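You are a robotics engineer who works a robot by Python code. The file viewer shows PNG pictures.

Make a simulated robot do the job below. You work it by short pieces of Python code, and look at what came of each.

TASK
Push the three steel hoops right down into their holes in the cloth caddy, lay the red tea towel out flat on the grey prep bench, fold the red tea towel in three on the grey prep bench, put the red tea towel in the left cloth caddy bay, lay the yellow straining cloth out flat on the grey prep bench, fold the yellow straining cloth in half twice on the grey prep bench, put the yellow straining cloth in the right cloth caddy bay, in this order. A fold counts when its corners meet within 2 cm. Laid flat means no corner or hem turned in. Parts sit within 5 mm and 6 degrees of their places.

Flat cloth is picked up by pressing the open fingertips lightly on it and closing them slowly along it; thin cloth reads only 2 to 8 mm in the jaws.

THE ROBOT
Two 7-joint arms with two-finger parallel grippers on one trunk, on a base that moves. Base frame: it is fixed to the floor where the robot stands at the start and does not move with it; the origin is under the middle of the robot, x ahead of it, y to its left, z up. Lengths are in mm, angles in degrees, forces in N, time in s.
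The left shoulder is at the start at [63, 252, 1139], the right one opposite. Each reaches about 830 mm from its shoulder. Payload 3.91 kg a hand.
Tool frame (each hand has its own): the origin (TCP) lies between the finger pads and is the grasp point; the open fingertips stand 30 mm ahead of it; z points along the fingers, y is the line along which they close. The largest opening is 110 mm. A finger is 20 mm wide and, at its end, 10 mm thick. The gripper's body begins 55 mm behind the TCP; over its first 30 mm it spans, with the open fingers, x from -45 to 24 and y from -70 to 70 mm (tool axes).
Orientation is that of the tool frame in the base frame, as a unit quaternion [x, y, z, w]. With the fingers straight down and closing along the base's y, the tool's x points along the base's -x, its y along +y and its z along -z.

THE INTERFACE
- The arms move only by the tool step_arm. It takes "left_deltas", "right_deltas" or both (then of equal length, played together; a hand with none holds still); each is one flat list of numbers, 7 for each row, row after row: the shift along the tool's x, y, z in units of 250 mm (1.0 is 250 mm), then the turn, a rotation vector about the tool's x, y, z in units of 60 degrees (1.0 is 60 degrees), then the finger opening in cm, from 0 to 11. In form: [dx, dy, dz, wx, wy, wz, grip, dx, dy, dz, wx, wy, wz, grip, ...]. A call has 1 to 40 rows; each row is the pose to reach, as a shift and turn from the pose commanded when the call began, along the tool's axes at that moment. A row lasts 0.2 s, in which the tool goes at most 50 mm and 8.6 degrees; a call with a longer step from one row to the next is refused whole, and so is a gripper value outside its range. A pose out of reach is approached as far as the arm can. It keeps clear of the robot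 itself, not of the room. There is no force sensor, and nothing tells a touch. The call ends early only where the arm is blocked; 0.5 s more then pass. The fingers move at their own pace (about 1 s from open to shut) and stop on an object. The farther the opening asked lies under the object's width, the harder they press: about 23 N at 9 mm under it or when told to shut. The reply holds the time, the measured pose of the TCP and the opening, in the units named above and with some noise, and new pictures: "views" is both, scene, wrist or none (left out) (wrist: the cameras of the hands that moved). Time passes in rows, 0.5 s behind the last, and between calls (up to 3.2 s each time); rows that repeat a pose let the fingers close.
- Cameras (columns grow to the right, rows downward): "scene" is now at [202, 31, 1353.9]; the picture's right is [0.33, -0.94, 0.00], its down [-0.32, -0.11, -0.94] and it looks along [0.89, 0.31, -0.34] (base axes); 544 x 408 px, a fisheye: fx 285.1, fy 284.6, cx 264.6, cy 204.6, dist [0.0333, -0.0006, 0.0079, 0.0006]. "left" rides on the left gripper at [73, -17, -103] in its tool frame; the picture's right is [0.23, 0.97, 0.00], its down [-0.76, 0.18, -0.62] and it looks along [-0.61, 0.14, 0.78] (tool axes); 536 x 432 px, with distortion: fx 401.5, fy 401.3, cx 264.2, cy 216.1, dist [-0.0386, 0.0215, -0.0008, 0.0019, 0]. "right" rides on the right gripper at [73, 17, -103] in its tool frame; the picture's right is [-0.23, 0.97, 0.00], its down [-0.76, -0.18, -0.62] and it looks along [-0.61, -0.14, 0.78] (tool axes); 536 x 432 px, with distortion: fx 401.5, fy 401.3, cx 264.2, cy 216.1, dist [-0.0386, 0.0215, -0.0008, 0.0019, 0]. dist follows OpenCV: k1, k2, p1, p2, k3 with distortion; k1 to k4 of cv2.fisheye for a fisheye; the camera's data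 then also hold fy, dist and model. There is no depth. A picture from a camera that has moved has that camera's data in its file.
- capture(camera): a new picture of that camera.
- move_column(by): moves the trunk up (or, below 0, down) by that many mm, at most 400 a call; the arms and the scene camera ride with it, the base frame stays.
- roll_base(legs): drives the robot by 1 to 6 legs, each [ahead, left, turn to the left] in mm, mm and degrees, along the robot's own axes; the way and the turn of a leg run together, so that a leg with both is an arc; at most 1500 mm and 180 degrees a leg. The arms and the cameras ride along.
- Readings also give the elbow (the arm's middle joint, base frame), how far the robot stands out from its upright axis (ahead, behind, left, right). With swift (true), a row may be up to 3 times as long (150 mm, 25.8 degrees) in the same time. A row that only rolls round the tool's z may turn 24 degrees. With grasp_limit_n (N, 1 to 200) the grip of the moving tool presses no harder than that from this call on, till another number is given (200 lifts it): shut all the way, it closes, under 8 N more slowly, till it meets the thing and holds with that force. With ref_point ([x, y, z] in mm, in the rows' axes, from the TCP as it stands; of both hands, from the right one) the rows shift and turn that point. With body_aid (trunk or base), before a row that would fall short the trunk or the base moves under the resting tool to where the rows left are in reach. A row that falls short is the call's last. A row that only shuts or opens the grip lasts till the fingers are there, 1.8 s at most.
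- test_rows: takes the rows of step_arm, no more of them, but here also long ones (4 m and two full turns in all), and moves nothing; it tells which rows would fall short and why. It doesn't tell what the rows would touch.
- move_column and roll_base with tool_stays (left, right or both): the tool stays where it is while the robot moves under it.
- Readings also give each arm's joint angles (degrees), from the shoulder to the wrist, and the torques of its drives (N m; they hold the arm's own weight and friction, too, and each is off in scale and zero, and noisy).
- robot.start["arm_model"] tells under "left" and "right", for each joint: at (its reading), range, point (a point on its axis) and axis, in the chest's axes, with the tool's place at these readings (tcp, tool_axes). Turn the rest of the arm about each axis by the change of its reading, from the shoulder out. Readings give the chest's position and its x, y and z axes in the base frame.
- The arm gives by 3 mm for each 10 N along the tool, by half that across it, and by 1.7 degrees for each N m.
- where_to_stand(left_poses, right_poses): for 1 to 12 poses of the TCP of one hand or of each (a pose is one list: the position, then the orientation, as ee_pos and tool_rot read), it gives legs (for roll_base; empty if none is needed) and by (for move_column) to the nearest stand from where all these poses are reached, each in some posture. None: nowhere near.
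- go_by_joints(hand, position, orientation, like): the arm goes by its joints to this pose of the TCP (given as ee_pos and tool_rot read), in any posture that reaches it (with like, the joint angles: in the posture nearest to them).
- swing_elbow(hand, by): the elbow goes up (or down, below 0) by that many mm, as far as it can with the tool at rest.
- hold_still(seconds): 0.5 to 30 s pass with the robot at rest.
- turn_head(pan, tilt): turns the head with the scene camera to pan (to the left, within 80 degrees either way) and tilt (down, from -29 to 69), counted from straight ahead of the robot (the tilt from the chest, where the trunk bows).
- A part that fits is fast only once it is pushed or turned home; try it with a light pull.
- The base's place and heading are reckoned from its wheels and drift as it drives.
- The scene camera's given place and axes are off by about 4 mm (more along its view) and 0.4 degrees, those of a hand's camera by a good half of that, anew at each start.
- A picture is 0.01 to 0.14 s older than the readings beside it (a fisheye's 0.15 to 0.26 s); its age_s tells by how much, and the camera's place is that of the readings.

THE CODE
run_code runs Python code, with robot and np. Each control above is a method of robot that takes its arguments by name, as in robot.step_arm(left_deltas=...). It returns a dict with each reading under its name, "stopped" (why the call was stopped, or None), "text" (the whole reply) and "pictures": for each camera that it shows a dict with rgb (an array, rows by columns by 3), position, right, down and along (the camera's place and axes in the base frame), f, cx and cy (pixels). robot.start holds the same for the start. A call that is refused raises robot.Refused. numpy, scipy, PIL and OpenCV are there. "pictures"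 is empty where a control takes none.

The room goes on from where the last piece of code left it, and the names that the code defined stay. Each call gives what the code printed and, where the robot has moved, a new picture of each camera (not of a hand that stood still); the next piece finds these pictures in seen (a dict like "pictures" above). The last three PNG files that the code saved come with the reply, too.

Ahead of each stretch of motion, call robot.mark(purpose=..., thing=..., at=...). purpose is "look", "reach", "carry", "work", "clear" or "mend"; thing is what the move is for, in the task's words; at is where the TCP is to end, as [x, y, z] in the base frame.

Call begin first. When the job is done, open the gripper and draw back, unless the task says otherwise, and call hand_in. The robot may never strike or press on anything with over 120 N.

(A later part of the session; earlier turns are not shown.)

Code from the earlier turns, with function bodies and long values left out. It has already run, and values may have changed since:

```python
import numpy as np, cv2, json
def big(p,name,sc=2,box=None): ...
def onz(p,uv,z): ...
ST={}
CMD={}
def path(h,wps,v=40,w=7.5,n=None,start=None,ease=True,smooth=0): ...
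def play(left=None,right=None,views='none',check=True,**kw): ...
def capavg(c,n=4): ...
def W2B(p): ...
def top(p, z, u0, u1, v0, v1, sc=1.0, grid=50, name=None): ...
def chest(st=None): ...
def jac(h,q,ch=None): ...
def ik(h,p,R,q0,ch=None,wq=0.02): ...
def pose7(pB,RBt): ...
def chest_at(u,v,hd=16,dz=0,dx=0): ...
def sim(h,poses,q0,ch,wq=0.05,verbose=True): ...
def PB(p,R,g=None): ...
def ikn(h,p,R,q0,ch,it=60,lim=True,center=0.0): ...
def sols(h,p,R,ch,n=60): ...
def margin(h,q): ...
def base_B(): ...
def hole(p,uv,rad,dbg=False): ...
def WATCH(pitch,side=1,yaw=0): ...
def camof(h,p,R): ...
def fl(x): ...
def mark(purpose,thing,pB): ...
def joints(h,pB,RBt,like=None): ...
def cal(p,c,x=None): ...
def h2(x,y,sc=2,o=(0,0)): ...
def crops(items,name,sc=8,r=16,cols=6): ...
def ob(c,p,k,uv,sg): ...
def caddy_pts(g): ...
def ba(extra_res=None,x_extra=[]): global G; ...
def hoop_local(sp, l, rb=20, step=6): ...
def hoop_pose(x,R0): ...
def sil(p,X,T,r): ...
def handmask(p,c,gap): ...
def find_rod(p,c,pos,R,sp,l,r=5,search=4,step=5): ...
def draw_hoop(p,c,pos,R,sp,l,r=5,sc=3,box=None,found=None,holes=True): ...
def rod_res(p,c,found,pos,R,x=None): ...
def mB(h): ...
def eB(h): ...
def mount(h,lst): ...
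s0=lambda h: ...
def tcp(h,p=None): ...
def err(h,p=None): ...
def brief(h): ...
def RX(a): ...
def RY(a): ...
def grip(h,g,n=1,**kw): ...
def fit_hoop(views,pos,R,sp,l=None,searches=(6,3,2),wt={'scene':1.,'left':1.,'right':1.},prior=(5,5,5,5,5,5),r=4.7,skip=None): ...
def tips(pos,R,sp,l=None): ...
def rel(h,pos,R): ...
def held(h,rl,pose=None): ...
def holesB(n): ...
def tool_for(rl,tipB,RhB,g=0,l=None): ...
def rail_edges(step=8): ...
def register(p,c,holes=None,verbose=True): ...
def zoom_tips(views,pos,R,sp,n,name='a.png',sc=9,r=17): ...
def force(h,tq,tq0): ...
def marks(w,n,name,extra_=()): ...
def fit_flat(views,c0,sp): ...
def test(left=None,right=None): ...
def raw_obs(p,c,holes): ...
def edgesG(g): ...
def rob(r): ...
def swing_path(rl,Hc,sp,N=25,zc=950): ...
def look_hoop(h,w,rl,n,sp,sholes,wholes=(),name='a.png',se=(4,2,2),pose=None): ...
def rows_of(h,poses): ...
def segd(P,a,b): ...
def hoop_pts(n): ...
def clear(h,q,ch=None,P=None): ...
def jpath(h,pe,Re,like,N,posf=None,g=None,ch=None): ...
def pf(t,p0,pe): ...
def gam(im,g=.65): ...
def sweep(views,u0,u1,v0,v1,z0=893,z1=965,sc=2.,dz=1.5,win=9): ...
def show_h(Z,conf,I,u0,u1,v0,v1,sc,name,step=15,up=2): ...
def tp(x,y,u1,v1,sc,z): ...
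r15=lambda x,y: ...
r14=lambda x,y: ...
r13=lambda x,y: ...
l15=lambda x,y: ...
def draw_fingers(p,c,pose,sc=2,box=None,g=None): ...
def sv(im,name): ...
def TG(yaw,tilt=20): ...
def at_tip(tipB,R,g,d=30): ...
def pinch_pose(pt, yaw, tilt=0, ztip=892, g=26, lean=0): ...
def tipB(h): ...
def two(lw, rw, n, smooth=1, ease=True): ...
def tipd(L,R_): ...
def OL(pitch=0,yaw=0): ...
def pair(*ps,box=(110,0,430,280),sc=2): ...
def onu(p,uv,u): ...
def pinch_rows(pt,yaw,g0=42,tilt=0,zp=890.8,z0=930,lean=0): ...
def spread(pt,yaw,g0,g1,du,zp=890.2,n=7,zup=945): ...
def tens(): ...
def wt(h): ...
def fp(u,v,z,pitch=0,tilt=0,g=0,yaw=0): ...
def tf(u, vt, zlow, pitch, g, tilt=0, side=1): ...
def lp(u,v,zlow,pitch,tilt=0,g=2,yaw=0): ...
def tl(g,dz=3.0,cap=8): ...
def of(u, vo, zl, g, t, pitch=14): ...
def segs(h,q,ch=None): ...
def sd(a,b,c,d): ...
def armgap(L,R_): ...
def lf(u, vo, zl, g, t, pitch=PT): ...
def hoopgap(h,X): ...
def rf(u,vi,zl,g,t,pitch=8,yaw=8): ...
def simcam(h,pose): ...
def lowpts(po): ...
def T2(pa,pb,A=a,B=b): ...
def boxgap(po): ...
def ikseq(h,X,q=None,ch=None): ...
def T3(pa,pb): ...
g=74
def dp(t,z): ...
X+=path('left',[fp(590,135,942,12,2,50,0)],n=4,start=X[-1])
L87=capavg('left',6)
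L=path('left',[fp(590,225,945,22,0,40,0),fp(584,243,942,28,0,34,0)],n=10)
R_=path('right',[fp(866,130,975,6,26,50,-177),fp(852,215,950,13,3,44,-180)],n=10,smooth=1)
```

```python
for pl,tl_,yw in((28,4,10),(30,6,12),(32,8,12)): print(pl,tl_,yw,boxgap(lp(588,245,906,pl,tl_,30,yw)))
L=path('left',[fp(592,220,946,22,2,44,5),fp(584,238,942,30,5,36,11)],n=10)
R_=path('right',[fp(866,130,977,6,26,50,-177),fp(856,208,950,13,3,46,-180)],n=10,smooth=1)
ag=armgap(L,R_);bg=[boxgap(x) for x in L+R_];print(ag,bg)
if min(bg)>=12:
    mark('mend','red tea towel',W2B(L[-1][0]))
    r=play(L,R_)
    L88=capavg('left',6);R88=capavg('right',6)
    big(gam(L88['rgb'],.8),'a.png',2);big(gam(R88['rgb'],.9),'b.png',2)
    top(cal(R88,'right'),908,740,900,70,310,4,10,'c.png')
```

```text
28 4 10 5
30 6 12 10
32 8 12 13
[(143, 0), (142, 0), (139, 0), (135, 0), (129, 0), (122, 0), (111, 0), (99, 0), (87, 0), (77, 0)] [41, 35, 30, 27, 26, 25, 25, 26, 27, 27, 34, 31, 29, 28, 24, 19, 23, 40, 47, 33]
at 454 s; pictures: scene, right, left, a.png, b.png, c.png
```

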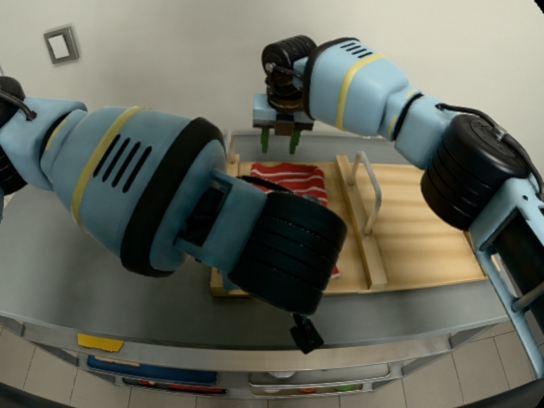

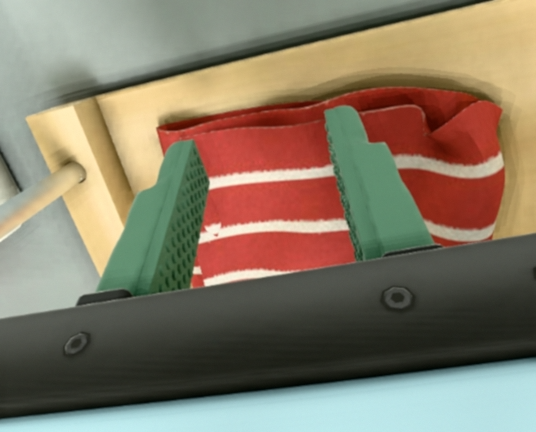

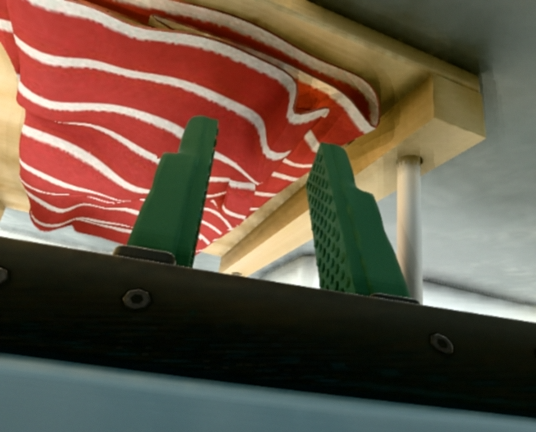

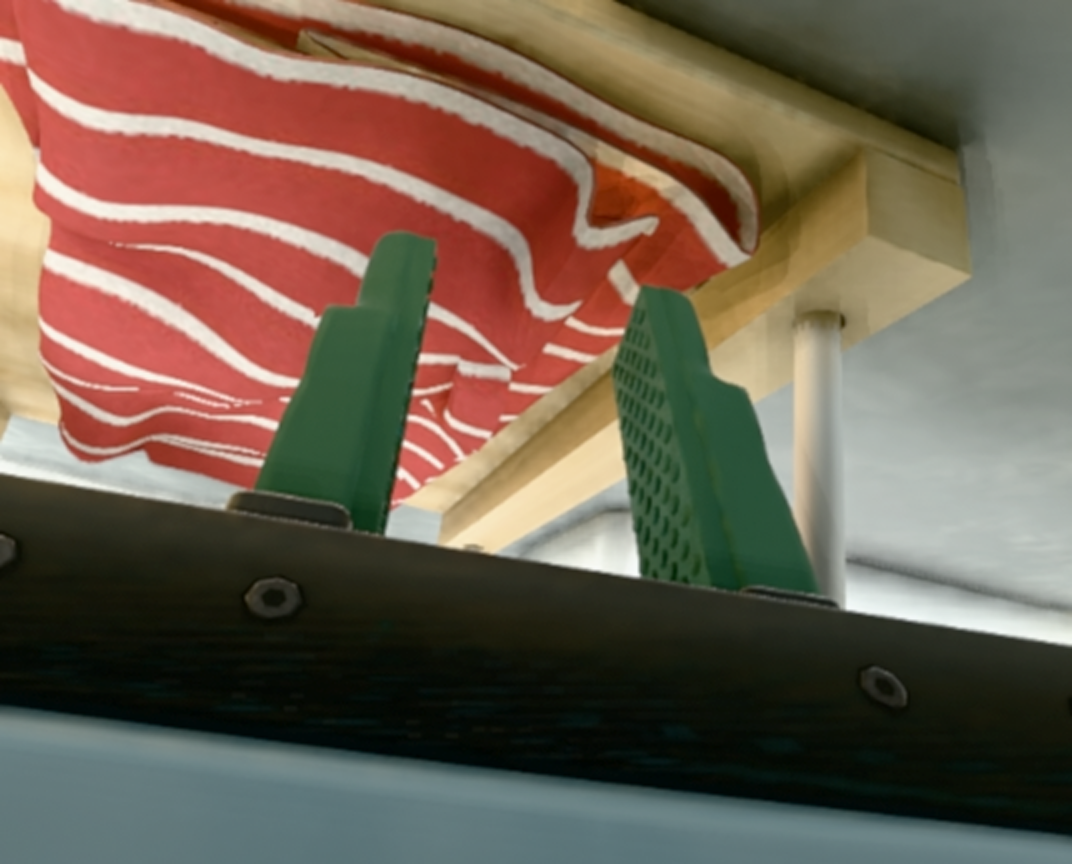

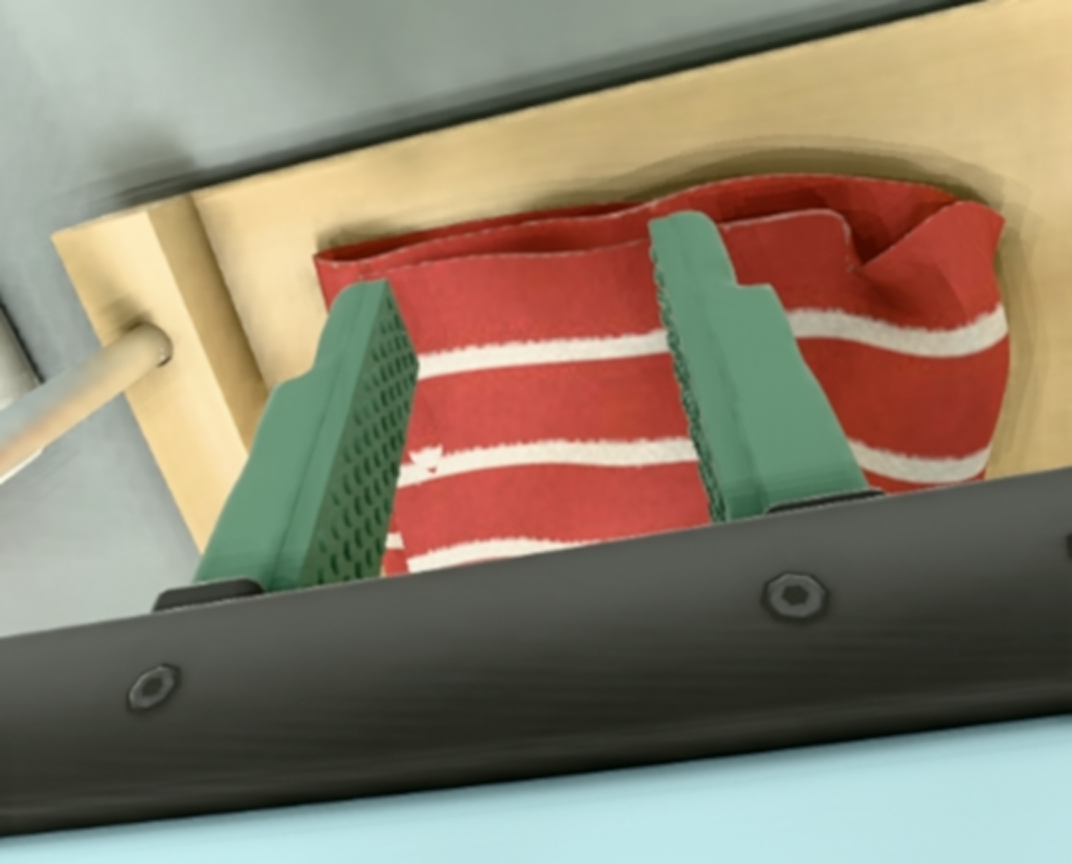

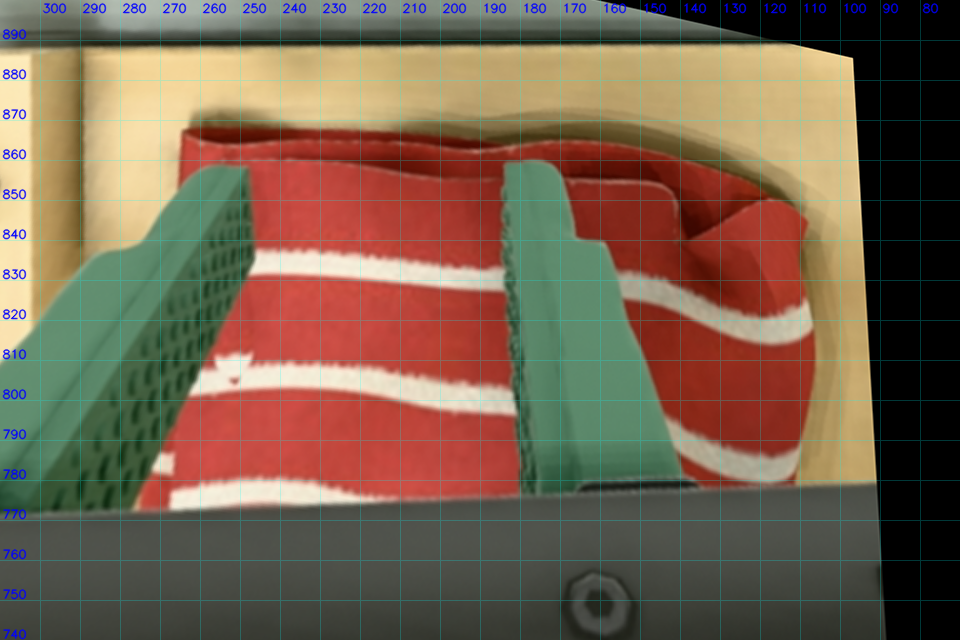

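```python
a,b=cal(L87,'left'),cal(L88,'left')
f=lambda pa,pb:T2(pa,pb,a,b)
print('ridge hem',f((878,242),(592,228)),'ridge stripe in',f((866,273),(583,247)))
print('valley',f((930,238),(656,217)),'corner',f((912,272),(652,235)))
print('ridge 2nd',f((815,375),(548,320)))
print('foot',f((858,185),(588,158)))
print('A',f((1043,265),(752,255)))
for z in(912,920): print([W2B(onz(b,np.array(p)/2,z)).round().tolist() for p in((520,245),(548,320),(580,308),(520,368),(510,378),(490,435))])
print(tipB('left'),tipB('right'))
```

```text
ridge hem (array([578., 245., 926.]), [[1.7, 1.7], [-1.2, -1.8]]) ridge stripe in (array([585., 246., 927.]), [[0.8, 0.8], [-0.5, -0.9]])
valley (array([580., 259., 917.]), [[1.3, 1.2], [-0.8, -1.4]]) corner (array([591., 264., 913.]), [[1.0, 1.0], [-0.7, -1.1]])
ridge 2nd (array([608., 248., 931.]), [[0.7, 0.7], [-0.4, -0.8]])
foot (array([576., 241., 913.]), [[0.5, 0.5], [-0.3, -0.6]])
A (array([577., 280., 921.]), [[1.2, 1.1], [-0.7, -1.2]])
[[612.0, 240.0, 912.0], [640.0, 259.0, 912.0], [630.0, 264.0, 912.0], [673.0, 263.0, 912.0], [681.0, 262.0, 912.0], [733.0, 273.0, 912.0]]
[[601.0, 237.0, 920.0], [627.0, 255.0, 920.0], [617.0, 259.0, 920.0], [657.0, 258.0, 920.0], [665.0, 258.0, 920.0], [713.0, 267.0, 920.0]]
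[584. 238. 942.] [856. 208. 950.]
at 454 s; pictures: none, as the robot has not moved
```

```python
Lp=lambda z,g,v=249: lp(597,v,z,35,9,g,12)
Rp=lambda z,g,v=217: lp(846,v,z,12,1.5,g,-180)
print(boxgap(Lp(909,28)),boxgap(Lp(909,0,250)),boxgap(Rp(902.5,38)))
L1=path('left',[Lp(926,28)],n=2,ease=False)+[Lp(z,28) for z in(917,911,909,909)]
R1=path('right',[Rp(925,38)],n=2,ease=False)+[Rp(z,38) for z in(912,905,902.5,902.5)]
gs=[33,28,23,18,13,8,3,0,0]
L2=[Lp(909,g*28/38) for g in gs];R2=[Rp(902.5,g) for g in gs]
print(armgap(L1+L2,R1+R2),[boxgap(x) for x in L1+L2])
# the lift
def both(v,z,pl,tl_,pr,tr,yl=4,dvl=0,dzl=0): return fp(592,v+dvl,z+dzl,pl,tl_,0,yl),fp(848,v,z,pr,tr,0,-180)
way=[both(200,1000,32,0,14,8,8,20,8),both(110,1075,28,-14,14,8),both(180,1170,30,-14,22,14),both(255,1240,32,-14,30,20),both(170,1320,40,-14,42,16),both(90,1390,48,-18,54,12)]
LL=[];RR=[];sl,sr=L2[-1],R2[-1]
for l_,r_ in way:
    LL+=path('left',[l_],n=3,start=LL[-1] if LL else sl,ease=False);RR+=path('right',[r_],n=3,start=RR[-1] if RR else sr,ease=False)
print(armgap(L1+LL,R1+RR)[6:]);print([boxgap(x) for x in LL],[boxgap(x) for x in RR])
print(test(L1+LL,R1+RR))
```

```text
9 9 18
[(74, 0), (72, 0), (72, 0), (72, 0), (72, 0), (72, 0), (72, 0), (72, 0), (72, 0), (72, 0), (72, 0), (72, 0), (72, 0), (72, 0), (72, 0)] [24, 19, 12, 9, 9, 9, 9, 9, 9, 9, 9, 9, 9, 9, 9]
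[(76, 0), (73, 0), (70, 0), (61, 0), (50, 0), (37, 0), (41, 0), (43, 0), (45, 0), (47, 0), (48, 0), (46, 0), (39, 0), (30, 0), (19, 0), (12, 0), (6, 0), (0, 0)]
[29, 52, 62, 101, 100, 95, 129, 163, 182, 189, 201, 218, 250, 283, 318, 340, 354, 372] [26, 49, 75, 78, 83, 80, 114, 149, 186, 198, 211, 225, 259, 292, 313, 328, 347, 368]
left hand would fall short: row 17, 18, 19, 20, 21, 22, 23, 24 (row 17: the arm would meet the robot's body; short by 21.0 mm and 0.0 degrees; no clear posture reaches the last pose from here; it does with the base -141.0 mm ahead and -141.0 to the left; with body_aid the robot looks for a place from which the rows are in reach)
at 454 s; pictures: scene
```

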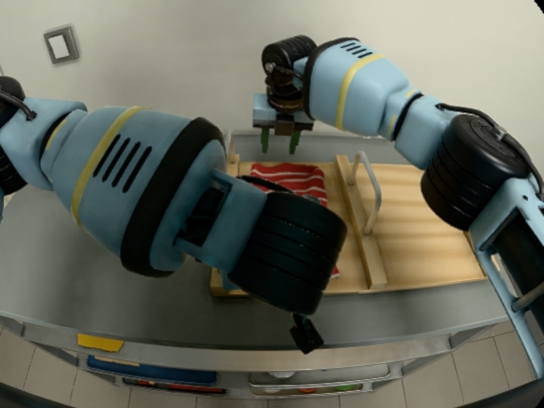

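```python
mark('mend','red tea towel',W2B(L1[-1][0]))
r=play(L1+L2+[L2[-1]],R1+R2+[R2[-1]])
print(ST['left_finger_gap'],ST['right_finger_gap'])
L=path('left',[fp(595,243,935,33,7,0,10),fp(592,215,985,26,0,0,8)],n=5);R_=path('right',[fp(846,213,930,12,3,0,-180),fp(847,192,978,13,8,0,-180)],n=5)
print([boxgap(x) for x in L+R_])
r=play(L,R_)
print(ST['left_finger_gap'],ST['right_finger_gap'])
L89=capavg('left',4);R89=capavg('right',4)
big(gam(L89['rgb'],.8),'a.png',2);big(gam(R89['rgb'],.9),'b.png',2)
```

```text
2.5 0.0
[12, 25, 37, 51, 59, 20, 25, 41, 58, 57]
2.5 0.0
at 466 s; pictures: scene, right, left, a.png, b.png
```

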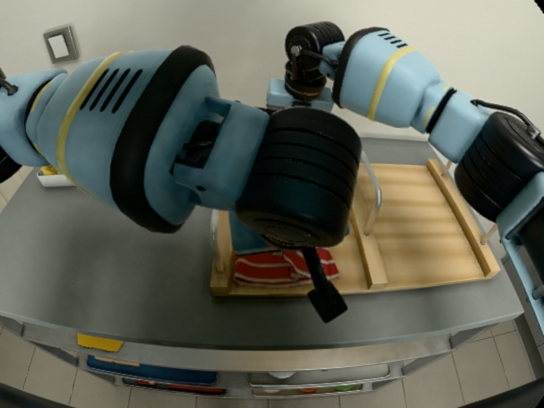

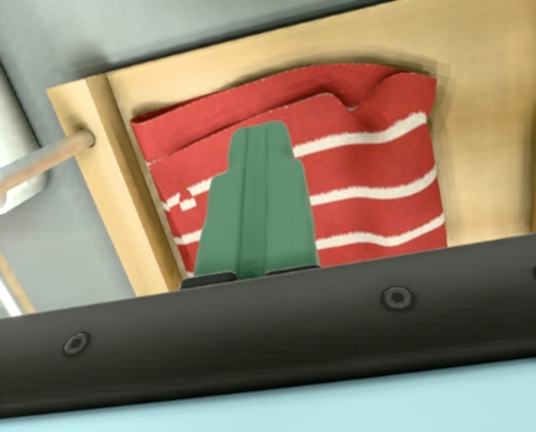

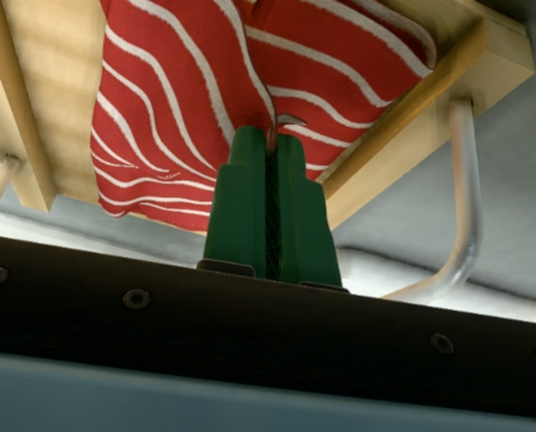

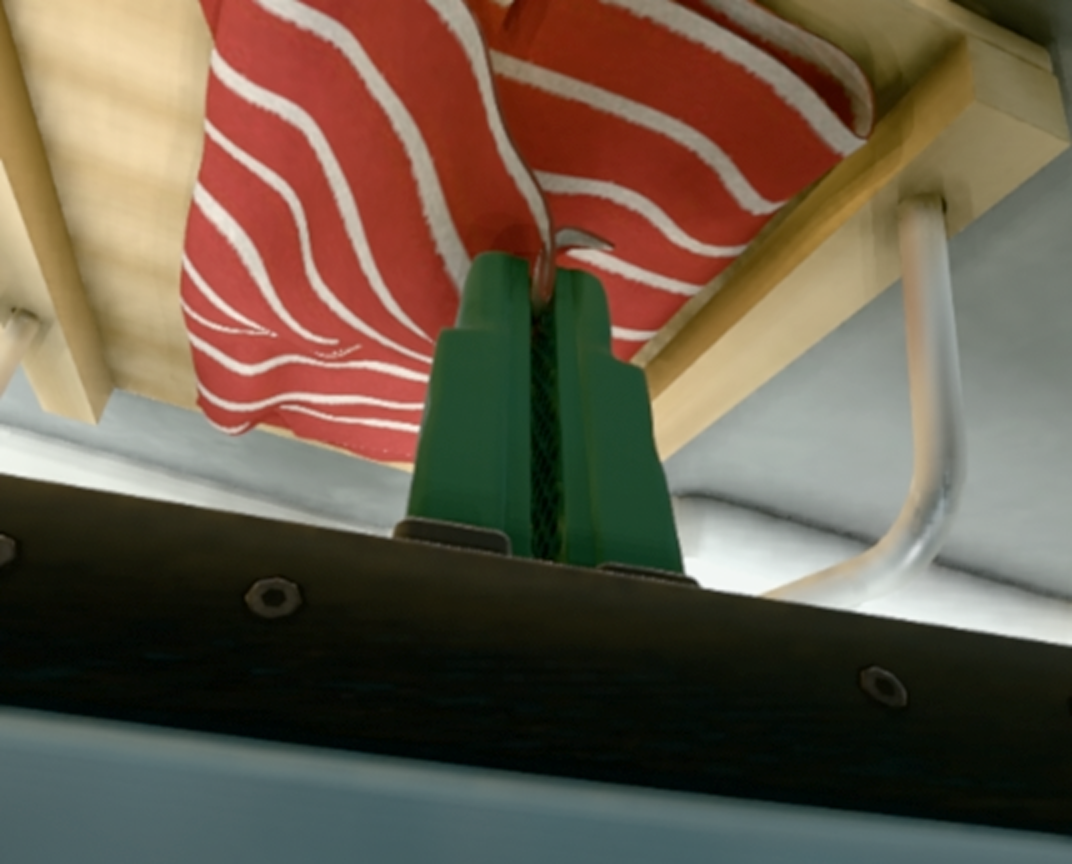

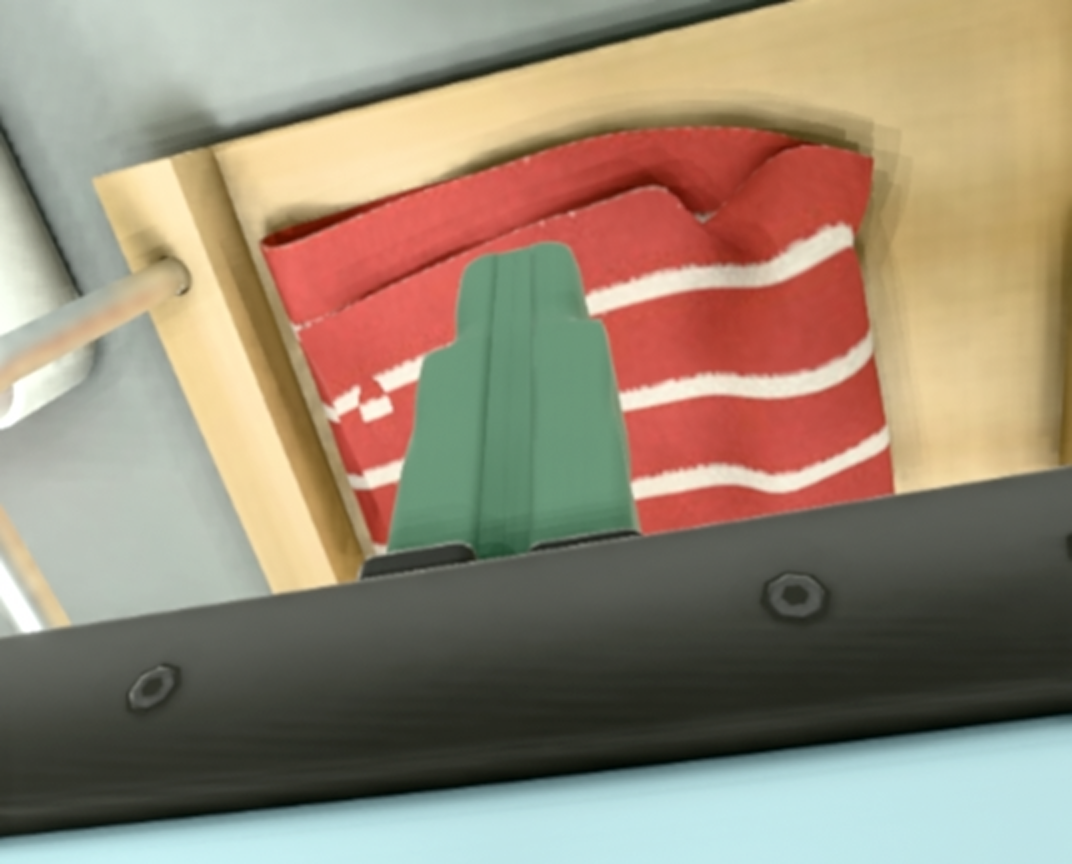

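```python
top(cal(R89,'right'),906,740,900,70,310,4,10,'c.png');print(tipB('right'),tipB('left'))
```

```text
[847. 192. 978.] [592. 215. 985.]
at 466 s; pictures: c.png
```

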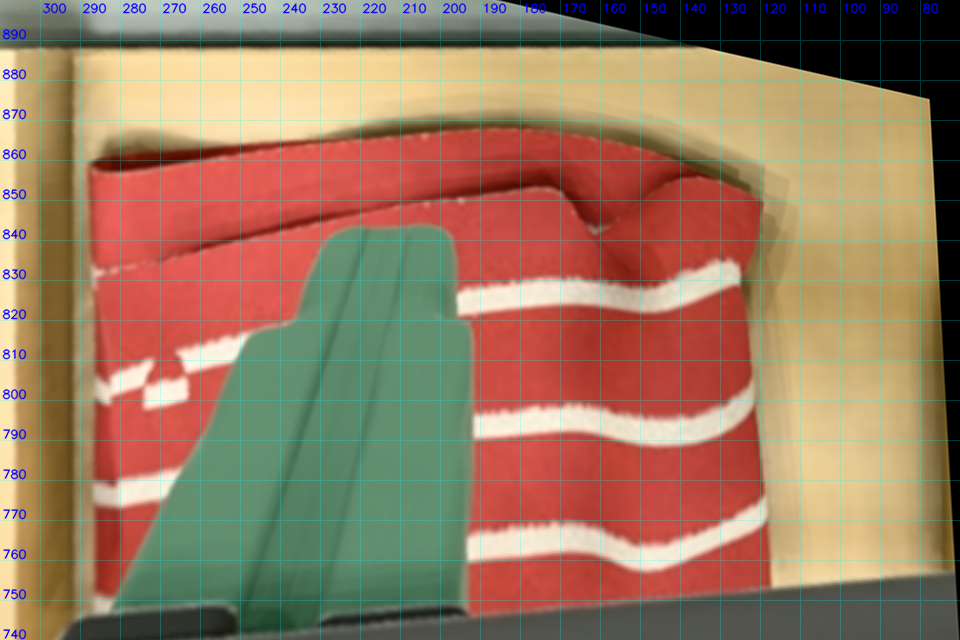

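```python
Rq=lambda u,v,z,g=38,t=-0.7: lp(u,v,z,12,t,g,-180)
X=path('right',[Rq(834,212,930)],n=3,ease=False)+[Rq(834,214,z) for z in(914,905,901.5,901.5)]+[Rq(834+3*t,214-38*t,901.5) for t in(.08,.3,.52,.74,.94,1)]+[Rq(837,176,z) for z in(906,916)]+[Rq(836,190,928),Rq(835,205,932)]
print([boxgap(x) for x in X],min(a for a,b in armgap([tuple(CMD['left'])],X)))
mark('mend','red tea towel',W2B(X[-1][0]))
r=play(right=X)
R90=capavg('right',4)
big(gam(R90['rgb'],.9),'b.png',2);top(cal(R90,'right'),906,740,900,70,310,4,10,'c.png');
```

```text
[51, 33, 19, 17, 17, 17, 17, 20, 28, 37, 45, 45, 43, 43, 43, 41, 26] 16
at 470 s; pictures: scene, right, b.png, c.png
```

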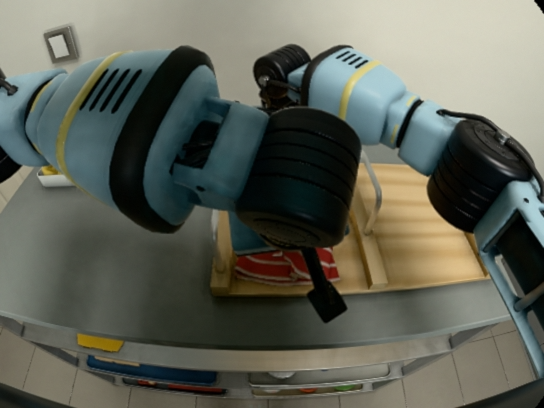

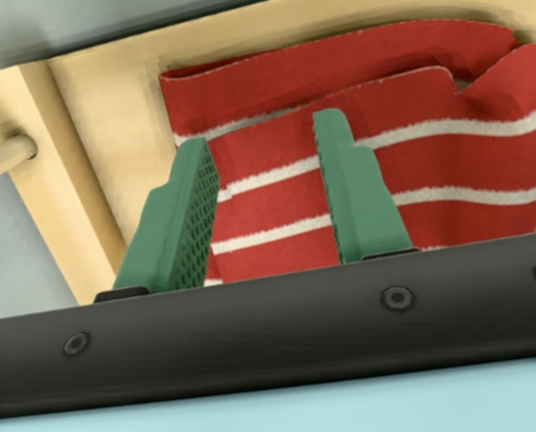

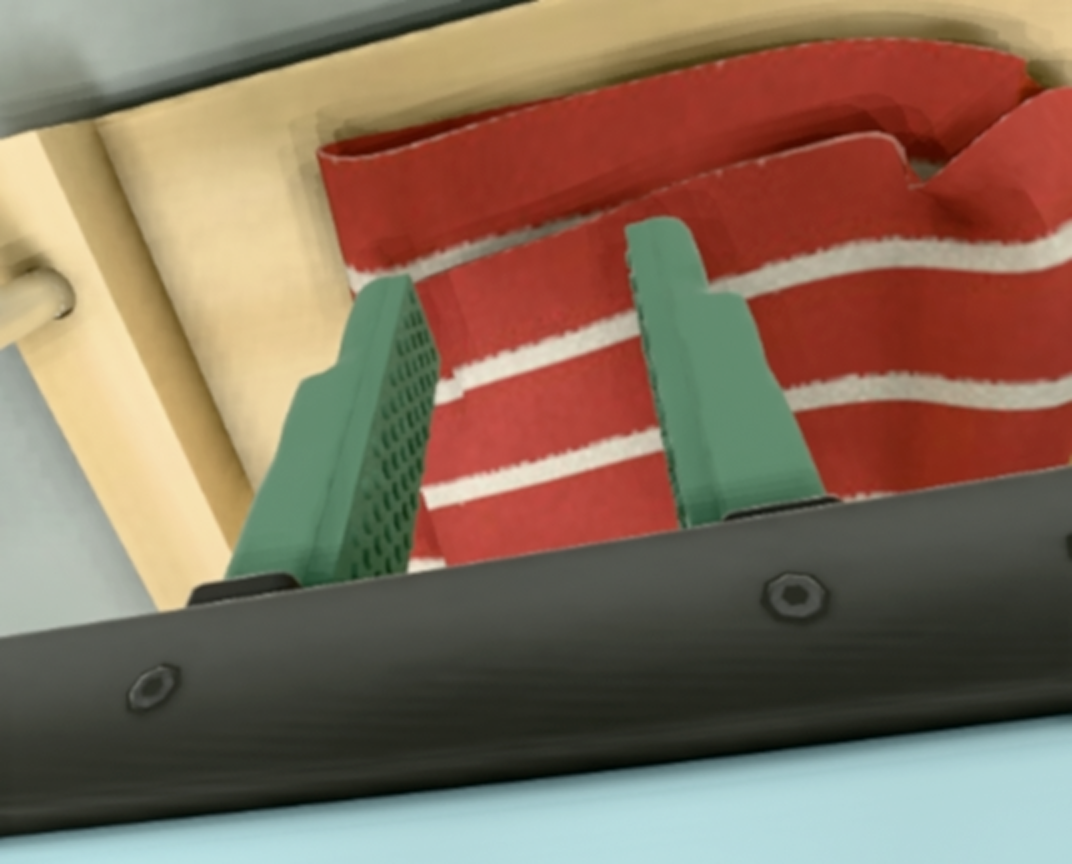

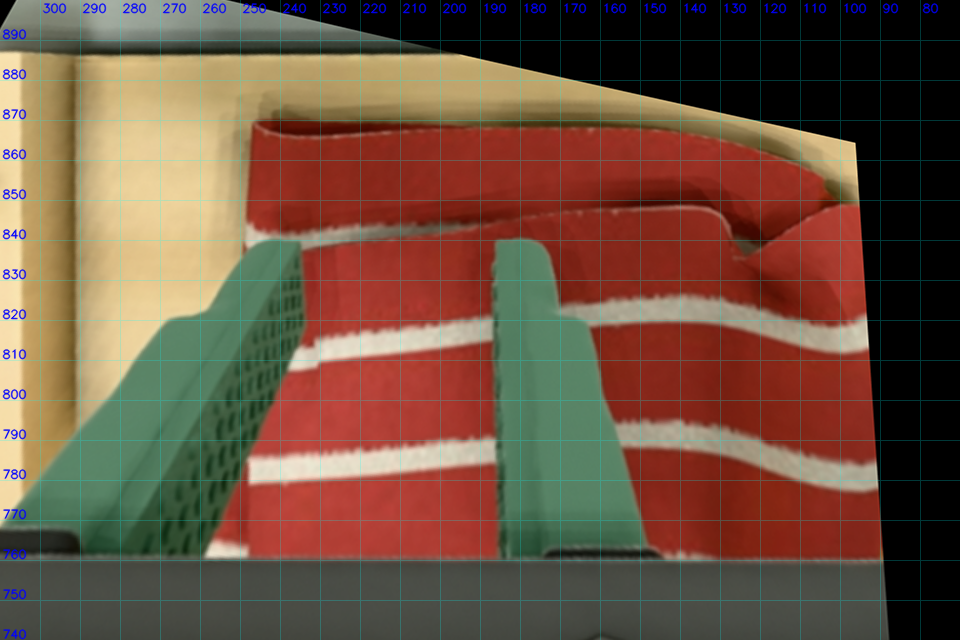

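```python
Rq=lambda z,g: lp(832,212,z,11,-0.3,g,-173)
X=[Rq(z,38) for z in(920,910,903.5,901,901)]+[Rq(901,g) for g in(33,28,23,18,13,8,3,0,0,0)]
print([boxgap(x) for x in X])
mark('mend','red tea towel',W2B(X[-1][0]))
r=play(right=X);print(ST['right_finger_gap'])
R91=capavg('right',4)
big(gam(R91['rgb'],.9),'b.png',2)
```

```text
[18, 18, 18, 18, 18, 18, 18, 18, 18, 18, 18, 18, 18, 18, 18]
2.4
at 475 s; pictures: scene, right, b.png
```

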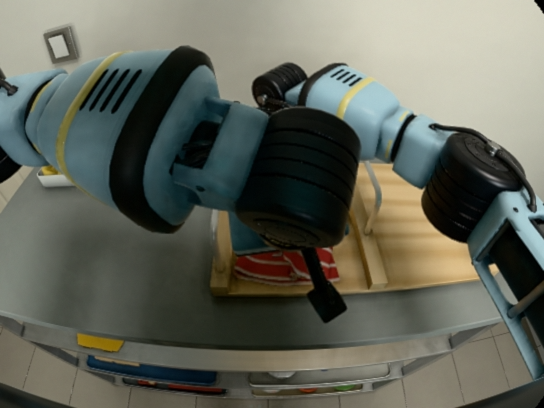

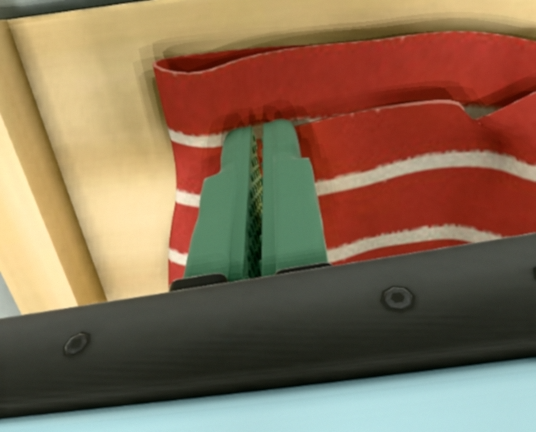

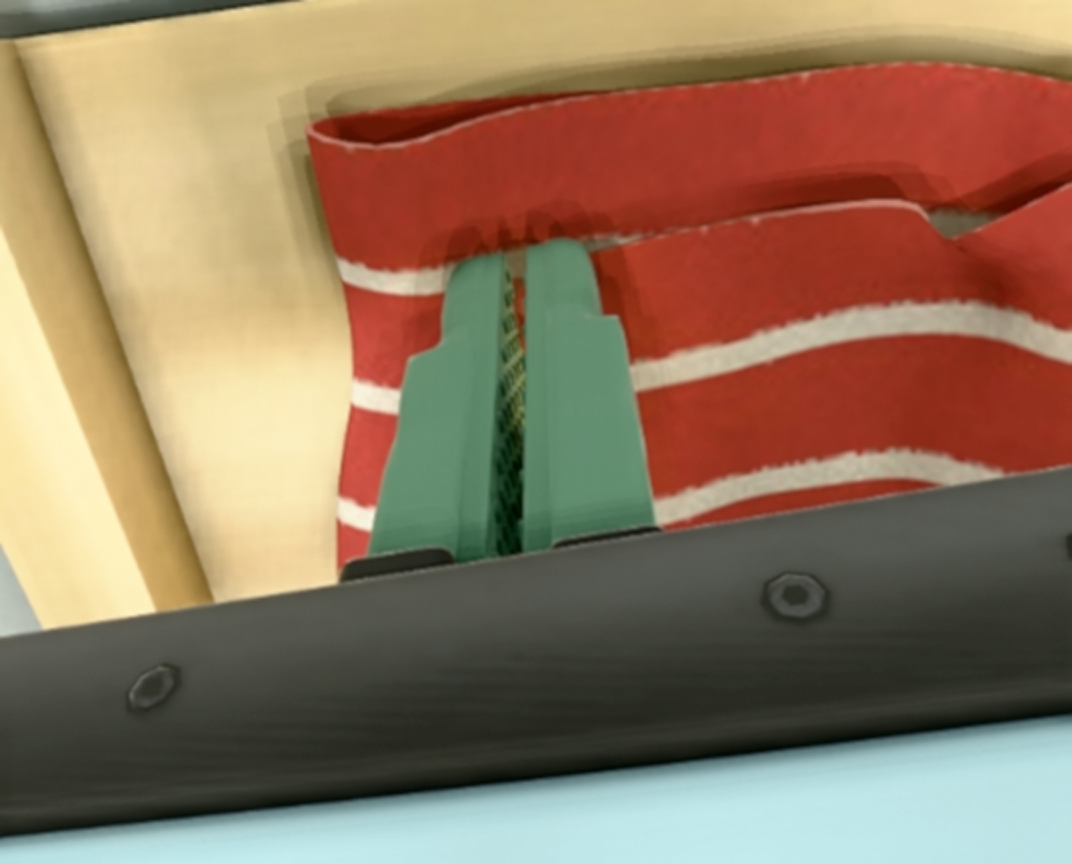

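```python
L,R_=two([fp(592,208,990,24,-4,0,7),fp(590,175,1030,20,-12,0,4),fp(590,140,1075,16,-18,0,2)],
 [fp(838,205,960,12,4,0,-175),fp(846,175,1025,14,12,0,-178),fp(848,140,1075,16,16,0,-180)],[3,3,3])
print(tipd(L,R_),armgap(L,R_),[boxgap(x) for x in L+R_]);print(test(L,R_))
```

```text
[252. 250. 249. 248. 250. 253. 255. 257. 257. 258. 258.] [(21, 0), (27, 0), (35, 0), (41, 0), (49, 0), (54, 0), (58, 0), (59, 0), (60, 0), (61, 0), (59, 0)] [59, 59, 59, 62, 70, 82, 94, 109, 107, 108, 109, 20, 23, 33, 47, 61, 64, 71, 82, 93, 95, 95]
every row is in reach
at 475 s; pictures: scene
```

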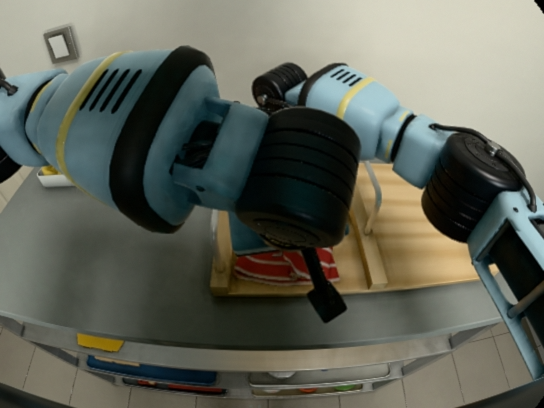

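```python
mark('mend','red tea towel',W2B(L[-1][0]))
r=play(L,R_)
print(ST['left_finger_gap'],ST['right_finger_gap'])
L92=capavg('left',4);R92=capavg('right',4)
big(gam(L92['rgb'],.8),'a.png',2);big(gam(R92['rgb'],.9),'b.png',2)
```

```text
2.5 2.4
at 478 s; pictures: scene, right, left, a.png, b.png
```

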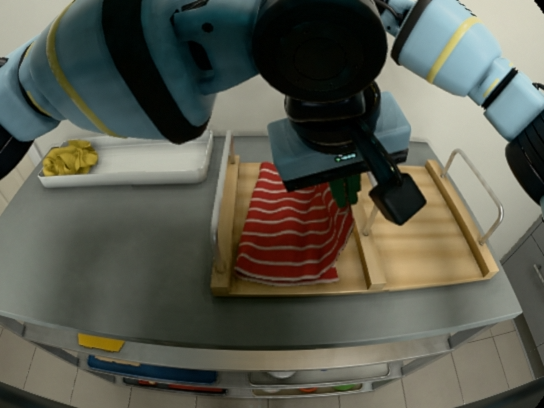

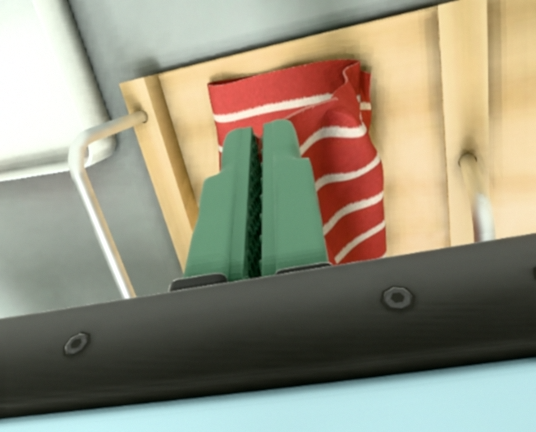

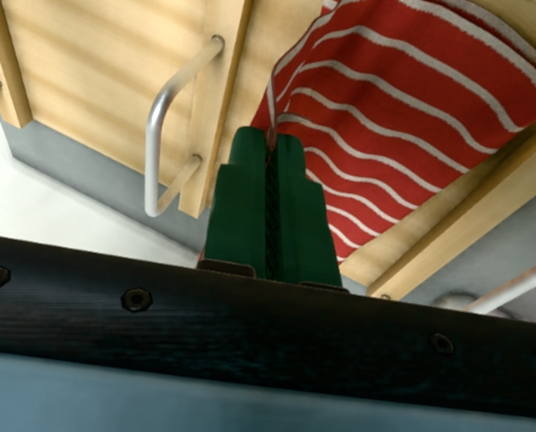

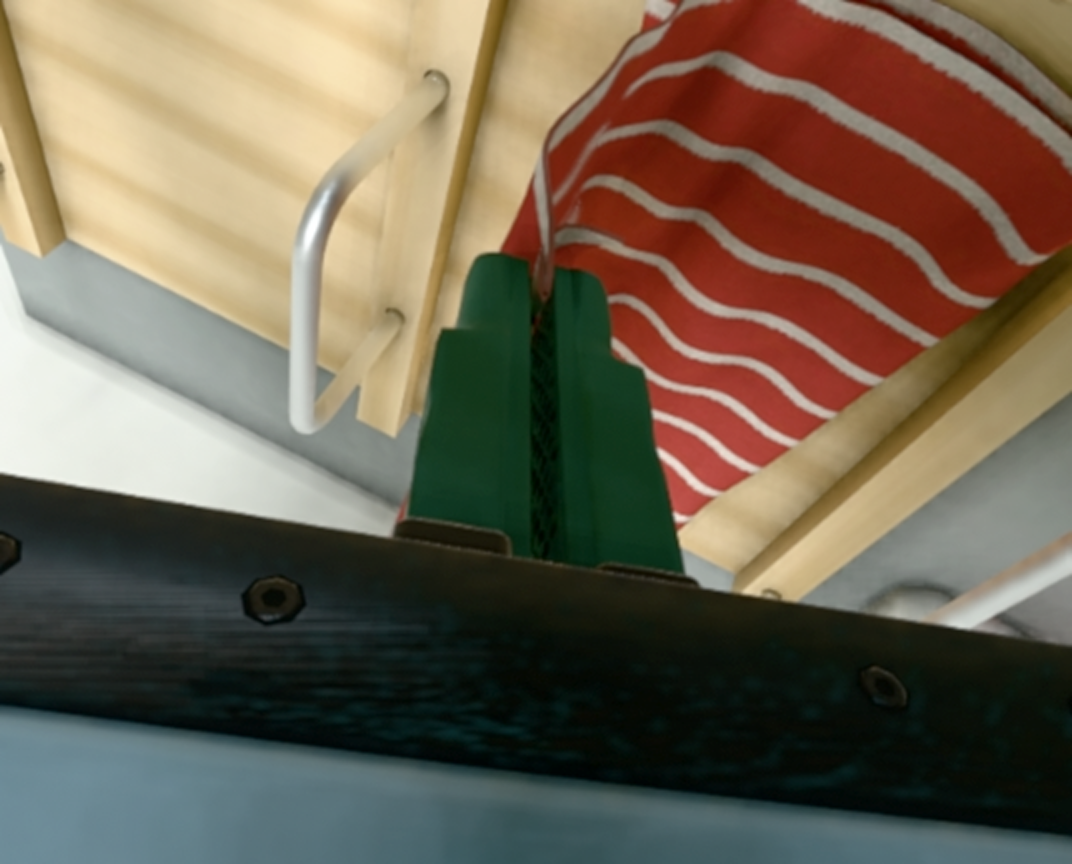

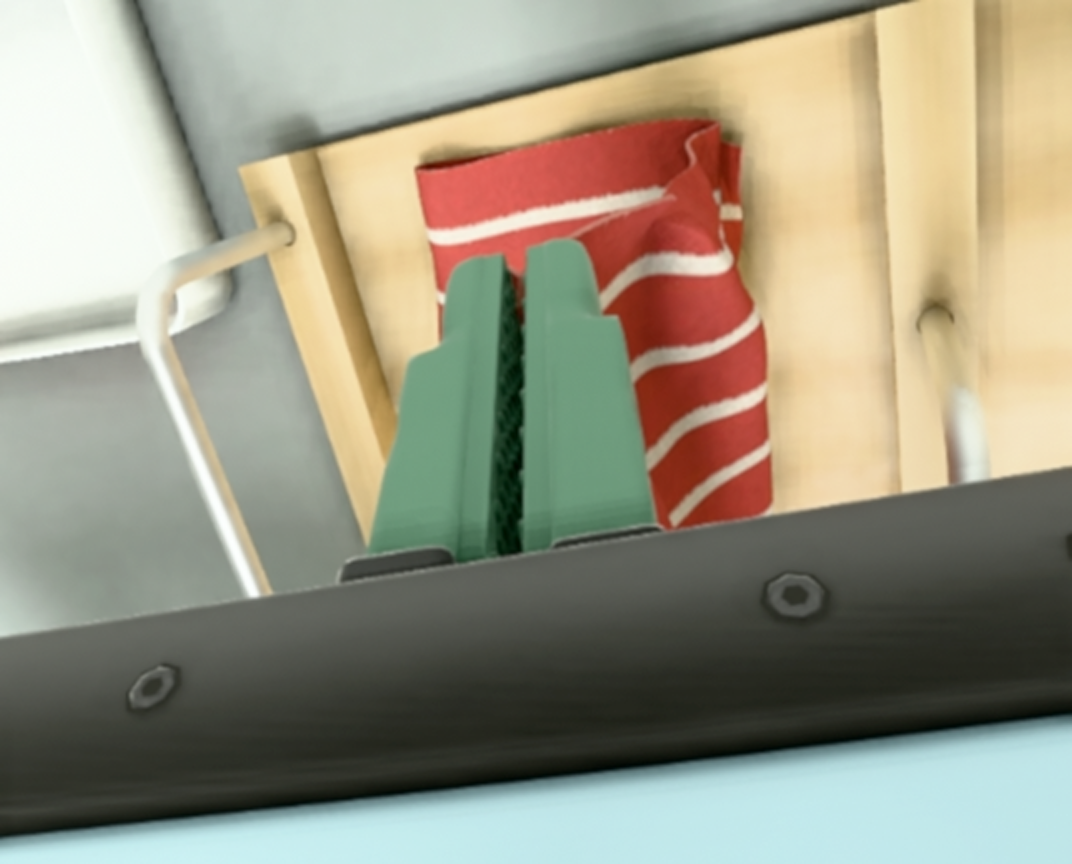

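```python
L,R_=two([fp(590,190,1145,13,-22,0,1),fp(590,245,1215,10,-26,0,0)],
 [fp(850,185,1145,21,22,0,-180),fp(851,235,1215,27,28,0,-180)],[4,4])
ag=armgap(L,R_);t=test(L,R_);print(tipd(L,R_),ag,t)
if 'every' in t and min(a for a,b in ag)>10:
    mark('mend','red tea towel',W2B(L[-1][0]))
    r=play(L,R_)
    print(ST['left_finger_gap'],ST['right_finger_gap'])
    L93=capavg('left',4);R93=capavg('right',4);S93=capavg('scene',4)
    big(gam(S93['rgb'],.7),'a.png',4,box=(170,100,420,320));big(gam(R93['rgb'],.9),'b.png',2)
```

```text
[258. 258. 259. 260. 260. 260. 261. 261. 261. 261.] [(61, 0), (64, 0), (68, 0), (72, 0), (75, 0), (78, 0), (81, 0), (83, 0), (85, 0), (85, 0)] every row is in reach
2.5 2.4
at 482 s; pictures: scene, right, left, a.png, b.png
```

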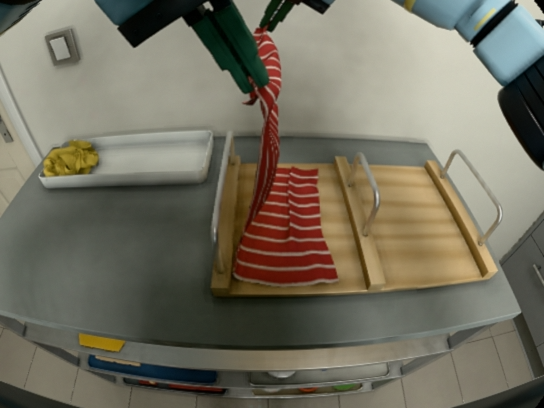

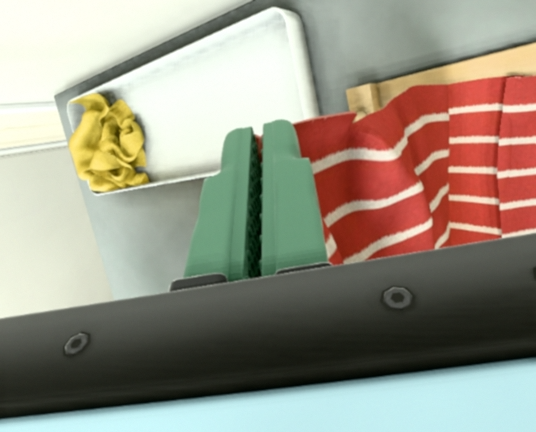

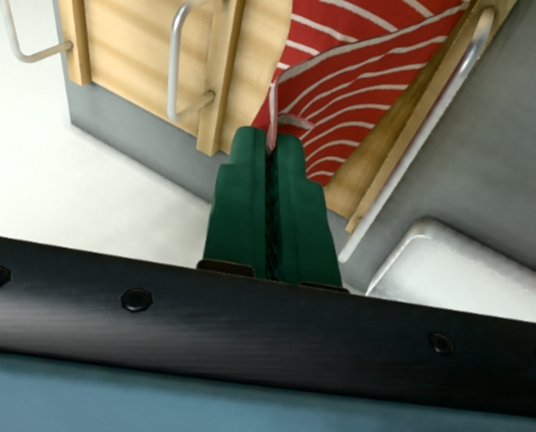

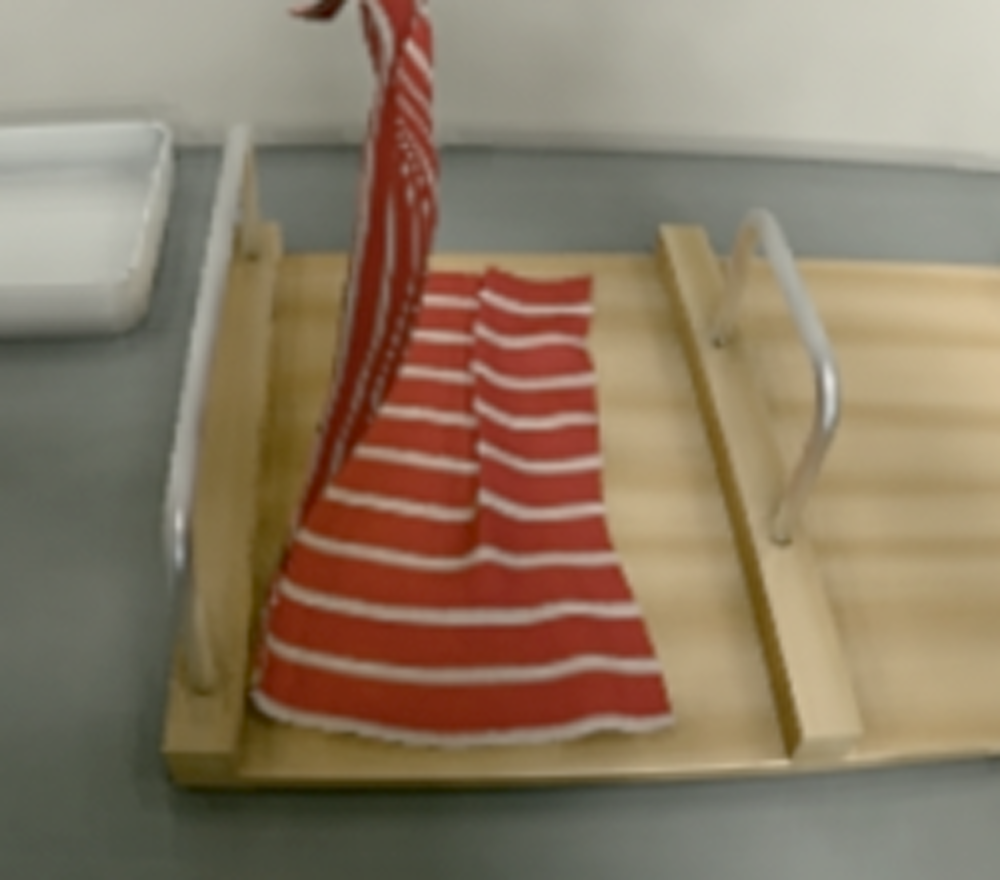

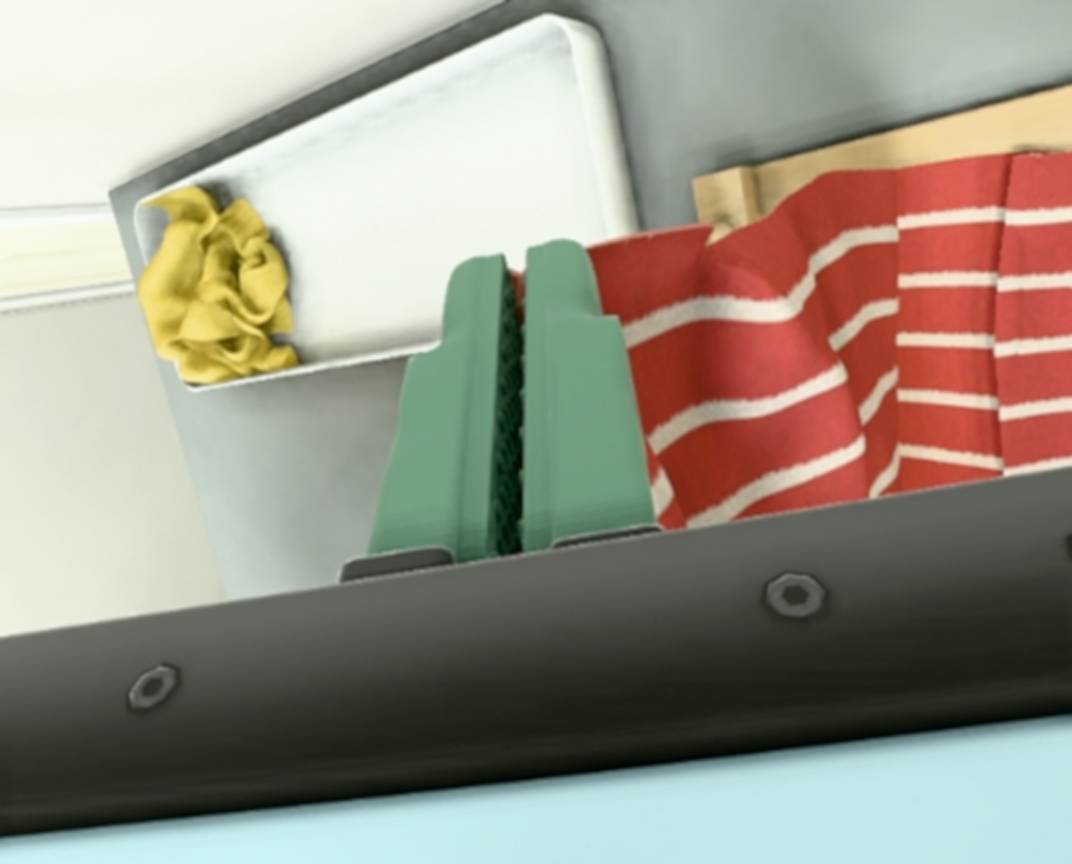

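```python
def hang(vl,zl,vr,zr):
    fl_=np.clip((zl-1215)/175,0,1);fr=np.clip((zr-1215)/175,0,1)
    return fp(590,vl,zl,10+2*fl_,-26-22*fl_,0,0),fp(851,vr,zr,27+15*fr,28+10*fr,0,-180)
w=[hang(190,1300,180,1300),hang(110,1395,110,1395)]
L,R_=two([x[0] for x in w],[x[1] for x in w],[4,5])
ag=armgap(L,R_);t=test(L,R_);print(tipd(L,R_),ag,t)
top(cal(S93,'scene'),903,530,900,40,330,2.5,20,'a.png');
```

```text
[261. 261. 261. 261. 261. 261. 261. 261. 261. 261. 261.] [(85, 0), (86, 0), (87, 0), (88, 0), (88, 0), (87, 0), (85, 0), (84, 0), (82, 0), (79, 0), (76, 0)] left hand would fall short: row 6, 7, 8, 9, 10, 11 (row 6: the arm would meet the robot's body; short by 4.0 mm and 0.0 degrees; another posture of the arm reaches the last pose; with body_aid the robot looks for a place from which the rows are in reach)
at 482 s; pictures: scene, a.png
```

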